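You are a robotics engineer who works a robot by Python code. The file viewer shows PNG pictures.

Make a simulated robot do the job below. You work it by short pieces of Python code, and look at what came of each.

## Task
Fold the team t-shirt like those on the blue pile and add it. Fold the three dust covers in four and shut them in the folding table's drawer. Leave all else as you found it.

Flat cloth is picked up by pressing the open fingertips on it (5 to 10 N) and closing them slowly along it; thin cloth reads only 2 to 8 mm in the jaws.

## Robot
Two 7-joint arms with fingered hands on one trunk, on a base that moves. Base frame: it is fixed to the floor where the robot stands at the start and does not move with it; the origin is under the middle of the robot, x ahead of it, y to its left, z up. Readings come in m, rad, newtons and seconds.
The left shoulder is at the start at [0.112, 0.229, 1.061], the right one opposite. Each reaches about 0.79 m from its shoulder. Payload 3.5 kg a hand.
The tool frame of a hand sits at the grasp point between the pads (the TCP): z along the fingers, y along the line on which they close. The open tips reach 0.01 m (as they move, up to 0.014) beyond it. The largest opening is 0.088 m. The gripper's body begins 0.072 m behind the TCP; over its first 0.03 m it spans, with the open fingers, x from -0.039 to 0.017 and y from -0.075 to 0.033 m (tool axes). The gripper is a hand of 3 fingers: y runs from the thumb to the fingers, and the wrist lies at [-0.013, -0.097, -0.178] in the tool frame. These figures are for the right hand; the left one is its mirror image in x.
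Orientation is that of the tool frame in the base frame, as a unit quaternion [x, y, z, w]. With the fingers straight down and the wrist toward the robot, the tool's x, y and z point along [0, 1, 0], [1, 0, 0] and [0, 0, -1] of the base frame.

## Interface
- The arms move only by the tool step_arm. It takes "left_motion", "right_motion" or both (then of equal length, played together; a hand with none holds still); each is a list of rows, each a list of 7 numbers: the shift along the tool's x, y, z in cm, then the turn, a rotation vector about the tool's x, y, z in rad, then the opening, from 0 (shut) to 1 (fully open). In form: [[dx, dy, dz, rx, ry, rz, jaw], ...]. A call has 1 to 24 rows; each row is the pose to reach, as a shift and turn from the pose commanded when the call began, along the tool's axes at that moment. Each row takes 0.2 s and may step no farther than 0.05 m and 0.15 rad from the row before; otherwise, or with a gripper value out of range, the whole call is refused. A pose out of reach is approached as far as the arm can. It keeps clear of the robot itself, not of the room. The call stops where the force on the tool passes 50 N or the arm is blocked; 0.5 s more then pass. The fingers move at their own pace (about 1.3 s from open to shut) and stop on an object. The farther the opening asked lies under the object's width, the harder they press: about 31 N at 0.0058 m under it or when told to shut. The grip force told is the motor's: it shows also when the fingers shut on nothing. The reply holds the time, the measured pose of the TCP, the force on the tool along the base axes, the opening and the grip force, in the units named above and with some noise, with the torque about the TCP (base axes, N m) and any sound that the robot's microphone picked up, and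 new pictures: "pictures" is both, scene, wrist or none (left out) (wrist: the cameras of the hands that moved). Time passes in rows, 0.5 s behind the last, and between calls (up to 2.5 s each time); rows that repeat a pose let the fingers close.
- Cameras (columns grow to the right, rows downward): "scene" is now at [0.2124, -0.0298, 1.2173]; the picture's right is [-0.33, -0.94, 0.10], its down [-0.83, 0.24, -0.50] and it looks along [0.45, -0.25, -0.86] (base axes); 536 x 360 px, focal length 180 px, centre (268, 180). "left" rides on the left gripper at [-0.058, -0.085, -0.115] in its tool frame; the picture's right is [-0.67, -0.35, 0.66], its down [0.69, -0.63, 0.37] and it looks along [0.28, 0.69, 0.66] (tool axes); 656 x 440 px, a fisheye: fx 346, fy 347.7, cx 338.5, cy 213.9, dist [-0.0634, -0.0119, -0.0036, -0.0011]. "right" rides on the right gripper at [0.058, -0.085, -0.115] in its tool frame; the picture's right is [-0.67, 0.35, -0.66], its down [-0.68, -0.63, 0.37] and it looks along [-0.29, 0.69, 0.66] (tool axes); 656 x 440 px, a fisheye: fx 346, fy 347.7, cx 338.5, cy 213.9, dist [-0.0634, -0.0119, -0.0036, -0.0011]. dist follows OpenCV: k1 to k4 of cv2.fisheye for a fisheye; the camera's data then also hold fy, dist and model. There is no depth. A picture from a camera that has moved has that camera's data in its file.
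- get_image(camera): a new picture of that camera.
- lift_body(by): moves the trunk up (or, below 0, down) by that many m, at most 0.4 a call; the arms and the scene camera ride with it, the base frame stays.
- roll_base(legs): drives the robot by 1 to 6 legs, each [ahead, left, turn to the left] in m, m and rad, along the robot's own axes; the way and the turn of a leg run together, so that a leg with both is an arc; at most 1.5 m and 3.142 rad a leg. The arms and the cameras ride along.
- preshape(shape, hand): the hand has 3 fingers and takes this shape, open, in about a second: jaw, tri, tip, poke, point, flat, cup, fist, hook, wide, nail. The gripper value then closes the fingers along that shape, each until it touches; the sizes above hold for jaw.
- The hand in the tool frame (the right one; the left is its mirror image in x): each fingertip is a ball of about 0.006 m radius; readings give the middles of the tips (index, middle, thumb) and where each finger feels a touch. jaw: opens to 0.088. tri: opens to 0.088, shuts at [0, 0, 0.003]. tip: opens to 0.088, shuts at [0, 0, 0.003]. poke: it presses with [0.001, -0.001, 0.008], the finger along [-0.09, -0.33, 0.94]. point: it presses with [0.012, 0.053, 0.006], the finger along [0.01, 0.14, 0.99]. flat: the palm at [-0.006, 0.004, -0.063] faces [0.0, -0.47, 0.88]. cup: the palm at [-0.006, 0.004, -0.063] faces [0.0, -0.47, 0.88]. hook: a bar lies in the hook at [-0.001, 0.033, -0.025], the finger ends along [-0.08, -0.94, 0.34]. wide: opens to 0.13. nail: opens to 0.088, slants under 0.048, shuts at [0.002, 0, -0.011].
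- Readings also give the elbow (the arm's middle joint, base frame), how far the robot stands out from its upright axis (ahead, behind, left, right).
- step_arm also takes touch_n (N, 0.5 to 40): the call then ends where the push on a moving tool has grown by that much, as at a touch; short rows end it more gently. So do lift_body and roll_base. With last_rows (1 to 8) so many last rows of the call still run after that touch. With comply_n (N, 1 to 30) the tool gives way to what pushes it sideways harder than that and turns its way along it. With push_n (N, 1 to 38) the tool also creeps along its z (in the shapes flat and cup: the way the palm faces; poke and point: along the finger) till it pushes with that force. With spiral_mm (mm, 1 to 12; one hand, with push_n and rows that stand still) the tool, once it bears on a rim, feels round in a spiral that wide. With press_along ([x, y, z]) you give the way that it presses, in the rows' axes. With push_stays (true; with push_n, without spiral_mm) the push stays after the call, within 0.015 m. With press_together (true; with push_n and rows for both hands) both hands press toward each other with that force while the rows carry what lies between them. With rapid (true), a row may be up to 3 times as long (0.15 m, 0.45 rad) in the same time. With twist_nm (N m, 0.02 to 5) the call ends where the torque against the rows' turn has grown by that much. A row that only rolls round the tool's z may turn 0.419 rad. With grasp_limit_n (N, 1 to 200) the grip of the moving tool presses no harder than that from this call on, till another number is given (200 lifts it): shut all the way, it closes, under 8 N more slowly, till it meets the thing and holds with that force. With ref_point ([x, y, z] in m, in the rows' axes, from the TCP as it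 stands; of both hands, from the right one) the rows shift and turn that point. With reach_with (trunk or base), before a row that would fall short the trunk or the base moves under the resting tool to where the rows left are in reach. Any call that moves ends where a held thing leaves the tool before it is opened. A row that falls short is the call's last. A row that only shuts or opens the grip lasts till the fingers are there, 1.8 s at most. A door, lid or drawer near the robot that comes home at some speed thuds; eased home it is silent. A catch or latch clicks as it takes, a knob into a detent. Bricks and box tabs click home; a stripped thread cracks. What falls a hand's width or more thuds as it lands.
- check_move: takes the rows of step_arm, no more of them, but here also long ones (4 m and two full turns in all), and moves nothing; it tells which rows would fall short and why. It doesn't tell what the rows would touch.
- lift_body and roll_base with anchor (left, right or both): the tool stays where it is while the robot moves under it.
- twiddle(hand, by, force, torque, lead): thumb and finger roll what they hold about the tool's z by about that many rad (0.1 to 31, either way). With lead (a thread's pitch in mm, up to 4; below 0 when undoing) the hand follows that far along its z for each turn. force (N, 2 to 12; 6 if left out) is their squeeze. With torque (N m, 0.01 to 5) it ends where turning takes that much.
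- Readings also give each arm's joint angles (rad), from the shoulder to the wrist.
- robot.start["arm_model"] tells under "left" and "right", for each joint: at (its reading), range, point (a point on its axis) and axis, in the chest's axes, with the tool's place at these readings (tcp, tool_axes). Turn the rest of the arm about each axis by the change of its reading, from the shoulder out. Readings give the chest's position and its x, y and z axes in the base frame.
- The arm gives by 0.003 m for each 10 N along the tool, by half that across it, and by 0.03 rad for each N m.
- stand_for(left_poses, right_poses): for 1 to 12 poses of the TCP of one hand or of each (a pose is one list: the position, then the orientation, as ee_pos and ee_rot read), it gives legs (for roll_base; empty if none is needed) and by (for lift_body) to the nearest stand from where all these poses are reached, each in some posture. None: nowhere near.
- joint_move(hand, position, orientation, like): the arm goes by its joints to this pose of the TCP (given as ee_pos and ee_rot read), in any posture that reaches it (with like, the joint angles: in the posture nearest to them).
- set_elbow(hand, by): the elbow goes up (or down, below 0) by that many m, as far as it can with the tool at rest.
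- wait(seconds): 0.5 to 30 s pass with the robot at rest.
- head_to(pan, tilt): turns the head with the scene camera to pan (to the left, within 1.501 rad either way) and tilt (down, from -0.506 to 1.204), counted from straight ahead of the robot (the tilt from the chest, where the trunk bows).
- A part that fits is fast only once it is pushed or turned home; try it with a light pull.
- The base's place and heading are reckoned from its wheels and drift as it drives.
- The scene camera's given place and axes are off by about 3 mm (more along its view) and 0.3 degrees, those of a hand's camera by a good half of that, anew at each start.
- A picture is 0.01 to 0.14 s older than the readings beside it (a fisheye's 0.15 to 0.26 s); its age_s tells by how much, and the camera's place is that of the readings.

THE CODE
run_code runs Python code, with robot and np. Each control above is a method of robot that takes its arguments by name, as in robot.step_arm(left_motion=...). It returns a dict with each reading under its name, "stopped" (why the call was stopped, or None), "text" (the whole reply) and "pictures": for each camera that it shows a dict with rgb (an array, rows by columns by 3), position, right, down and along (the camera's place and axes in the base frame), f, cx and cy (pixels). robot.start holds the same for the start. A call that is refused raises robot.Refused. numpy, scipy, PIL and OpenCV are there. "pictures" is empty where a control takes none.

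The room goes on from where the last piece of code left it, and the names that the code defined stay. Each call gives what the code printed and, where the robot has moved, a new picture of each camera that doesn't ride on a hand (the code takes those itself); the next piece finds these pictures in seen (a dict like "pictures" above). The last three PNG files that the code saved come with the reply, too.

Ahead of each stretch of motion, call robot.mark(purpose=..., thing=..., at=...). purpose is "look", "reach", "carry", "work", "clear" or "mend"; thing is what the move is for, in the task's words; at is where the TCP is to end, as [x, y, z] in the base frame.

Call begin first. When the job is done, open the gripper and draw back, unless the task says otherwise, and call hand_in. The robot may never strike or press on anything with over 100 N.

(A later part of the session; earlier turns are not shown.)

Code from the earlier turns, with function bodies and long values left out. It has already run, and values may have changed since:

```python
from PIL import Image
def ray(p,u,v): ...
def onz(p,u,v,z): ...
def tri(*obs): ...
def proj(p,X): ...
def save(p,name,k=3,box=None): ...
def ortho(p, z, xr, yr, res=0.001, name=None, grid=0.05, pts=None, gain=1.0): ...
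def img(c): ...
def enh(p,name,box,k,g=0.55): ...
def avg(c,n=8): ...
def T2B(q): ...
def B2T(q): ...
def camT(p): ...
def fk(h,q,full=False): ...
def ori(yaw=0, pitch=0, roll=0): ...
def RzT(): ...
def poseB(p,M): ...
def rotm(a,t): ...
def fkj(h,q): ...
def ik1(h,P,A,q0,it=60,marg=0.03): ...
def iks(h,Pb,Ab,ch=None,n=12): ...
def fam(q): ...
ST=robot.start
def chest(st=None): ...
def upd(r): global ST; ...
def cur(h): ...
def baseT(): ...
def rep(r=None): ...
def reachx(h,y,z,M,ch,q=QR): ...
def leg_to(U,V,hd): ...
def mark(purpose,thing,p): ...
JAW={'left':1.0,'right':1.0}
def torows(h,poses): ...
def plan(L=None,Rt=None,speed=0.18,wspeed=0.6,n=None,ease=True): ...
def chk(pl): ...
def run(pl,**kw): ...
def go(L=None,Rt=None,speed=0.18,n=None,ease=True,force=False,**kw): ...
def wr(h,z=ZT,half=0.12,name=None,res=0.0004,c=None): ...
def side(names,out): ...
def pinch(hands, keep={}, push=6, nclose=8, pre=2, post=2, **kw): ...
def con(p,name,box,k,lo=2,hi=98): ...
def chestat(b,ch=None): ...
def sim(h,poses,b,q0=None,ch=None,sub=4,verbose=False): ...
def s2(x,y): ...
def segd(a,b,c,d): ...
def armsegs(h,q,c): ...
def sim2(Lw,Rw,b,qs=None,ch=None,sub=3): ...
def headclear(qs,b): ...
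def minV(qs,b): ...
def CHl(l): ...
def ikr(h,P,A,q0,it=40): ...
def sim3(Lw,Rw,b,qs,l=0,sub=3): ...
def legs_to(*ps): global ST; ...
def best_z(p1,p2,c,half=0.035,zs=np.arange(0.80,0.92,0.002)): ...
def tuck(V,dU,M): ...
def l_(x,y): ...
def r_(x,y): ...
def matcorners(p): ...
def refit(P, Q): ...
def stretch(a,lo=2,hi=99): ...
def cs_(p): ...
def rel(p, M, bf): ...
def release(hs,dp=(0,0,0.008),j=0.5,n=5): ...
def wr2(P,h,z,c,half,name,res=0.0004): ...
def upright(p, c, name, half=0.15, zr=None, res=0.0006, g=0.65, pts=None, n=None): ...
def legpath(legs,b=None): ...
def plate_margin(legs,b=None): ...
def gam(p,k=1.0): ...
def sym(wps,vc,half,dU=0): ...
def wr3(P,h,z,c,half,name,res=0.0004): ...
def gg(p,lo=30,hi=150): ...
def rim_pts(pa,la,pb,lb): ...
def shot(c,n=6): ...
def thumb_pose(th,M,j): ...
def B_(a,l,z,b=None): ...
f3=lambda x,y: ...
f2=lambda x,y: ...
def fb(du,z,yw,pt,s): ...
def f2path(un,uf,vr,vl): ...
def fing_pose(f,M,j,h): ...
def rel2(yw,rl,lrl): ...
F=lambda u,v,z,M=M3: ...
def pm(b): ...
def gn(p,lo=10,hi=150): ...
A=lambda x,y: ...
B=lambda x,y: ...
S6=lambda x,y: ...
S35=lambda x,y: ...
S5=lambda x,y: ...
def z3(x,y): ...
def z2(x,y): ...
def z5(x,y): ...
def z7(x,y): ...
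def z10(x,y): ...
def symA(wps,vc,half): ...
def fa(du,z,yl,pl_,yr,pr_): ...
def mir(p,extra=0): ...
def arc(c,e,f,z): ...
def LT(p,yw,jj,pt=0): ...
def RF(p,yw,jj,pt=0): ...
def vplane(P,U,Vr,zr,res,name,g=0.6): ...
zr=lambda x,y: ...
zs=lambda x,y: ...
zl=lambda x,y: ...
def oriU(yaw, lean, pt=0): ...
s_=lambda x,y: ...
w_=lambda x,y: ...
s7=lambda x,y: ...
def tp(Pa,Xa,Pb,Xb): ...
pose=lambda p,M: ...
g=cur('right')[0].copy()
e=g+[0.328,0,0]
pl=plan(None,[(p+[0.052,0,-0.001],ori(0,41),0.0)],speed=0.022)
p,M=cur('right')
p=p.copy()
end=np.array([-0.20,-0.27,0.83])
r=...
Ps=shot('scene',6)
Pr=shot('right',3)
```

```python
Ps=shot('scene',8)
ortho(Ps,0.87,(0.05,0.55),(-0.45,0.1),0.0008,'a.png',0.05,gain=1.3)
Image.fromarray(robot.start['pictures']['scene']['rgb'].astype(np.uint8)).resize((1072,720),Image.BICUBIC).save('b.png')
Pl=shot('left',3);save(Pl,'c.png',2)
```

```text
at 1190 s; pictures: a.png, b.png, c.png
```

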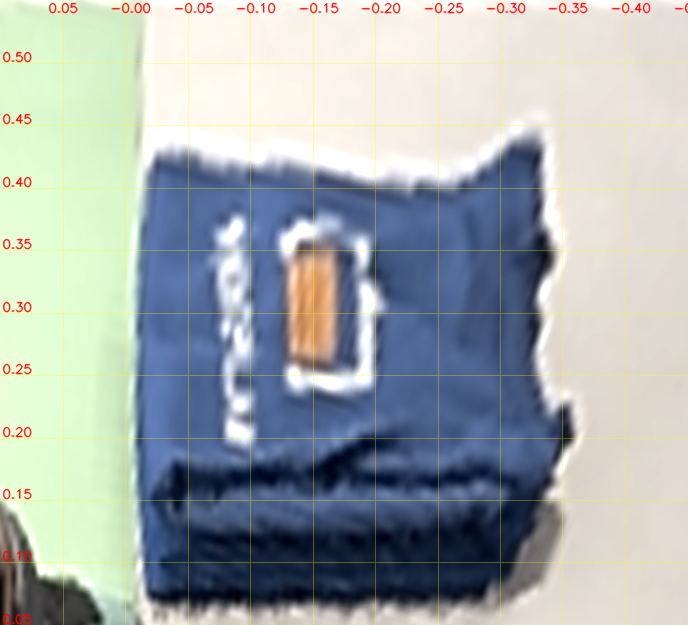

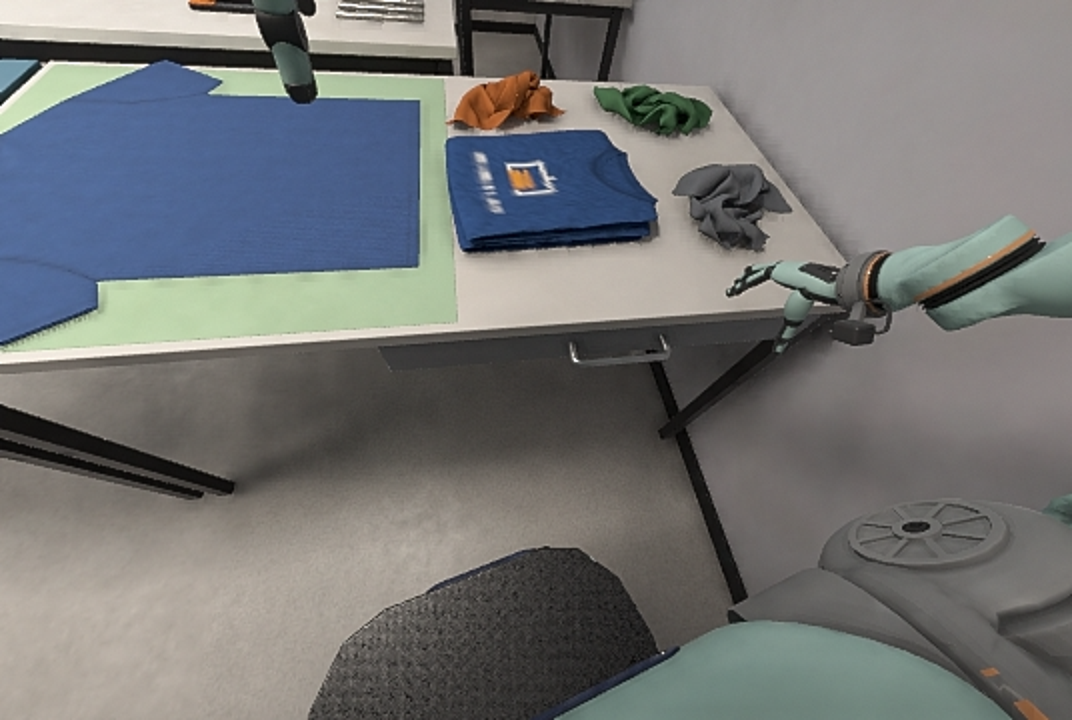

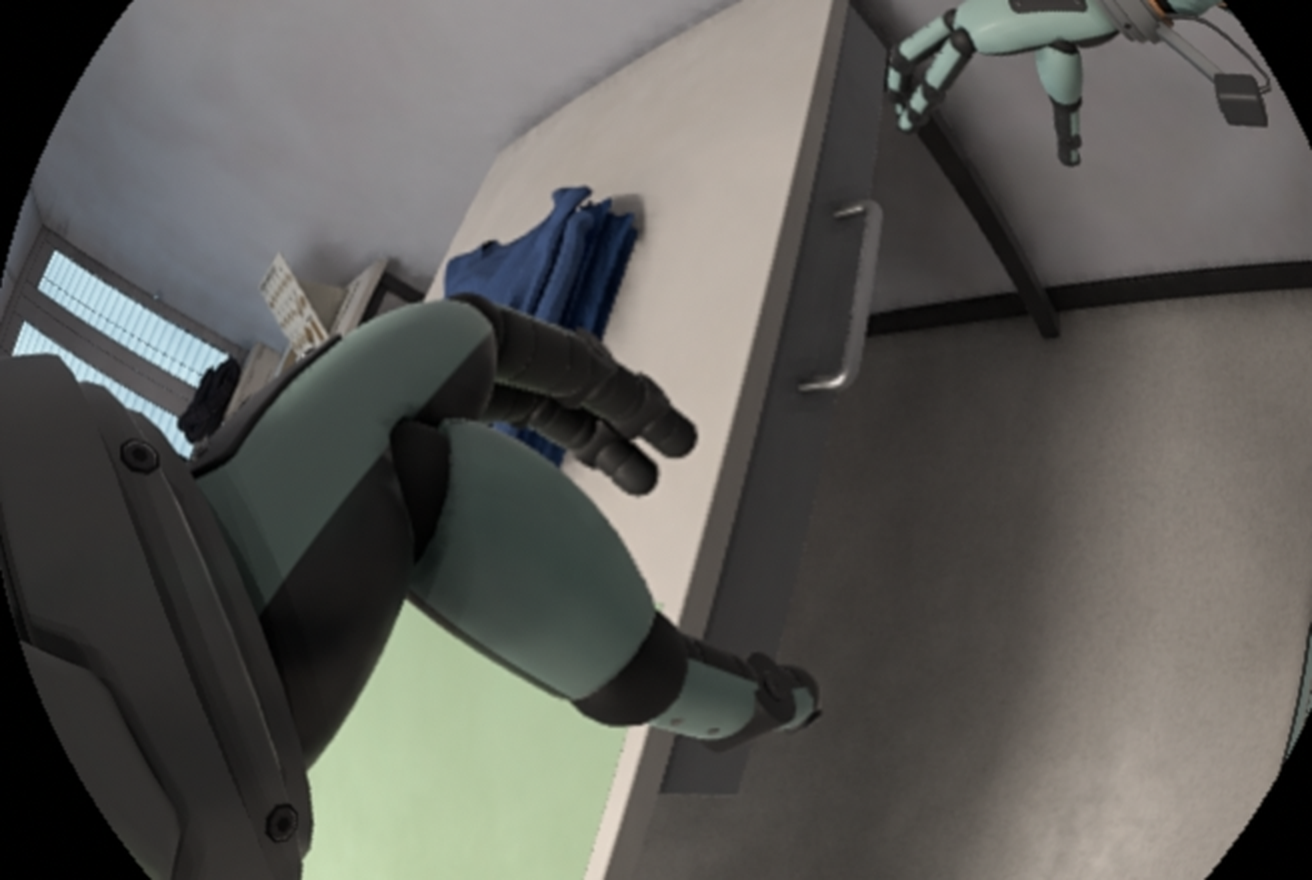

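Request:
hand_in()

```text
Handed in.
```

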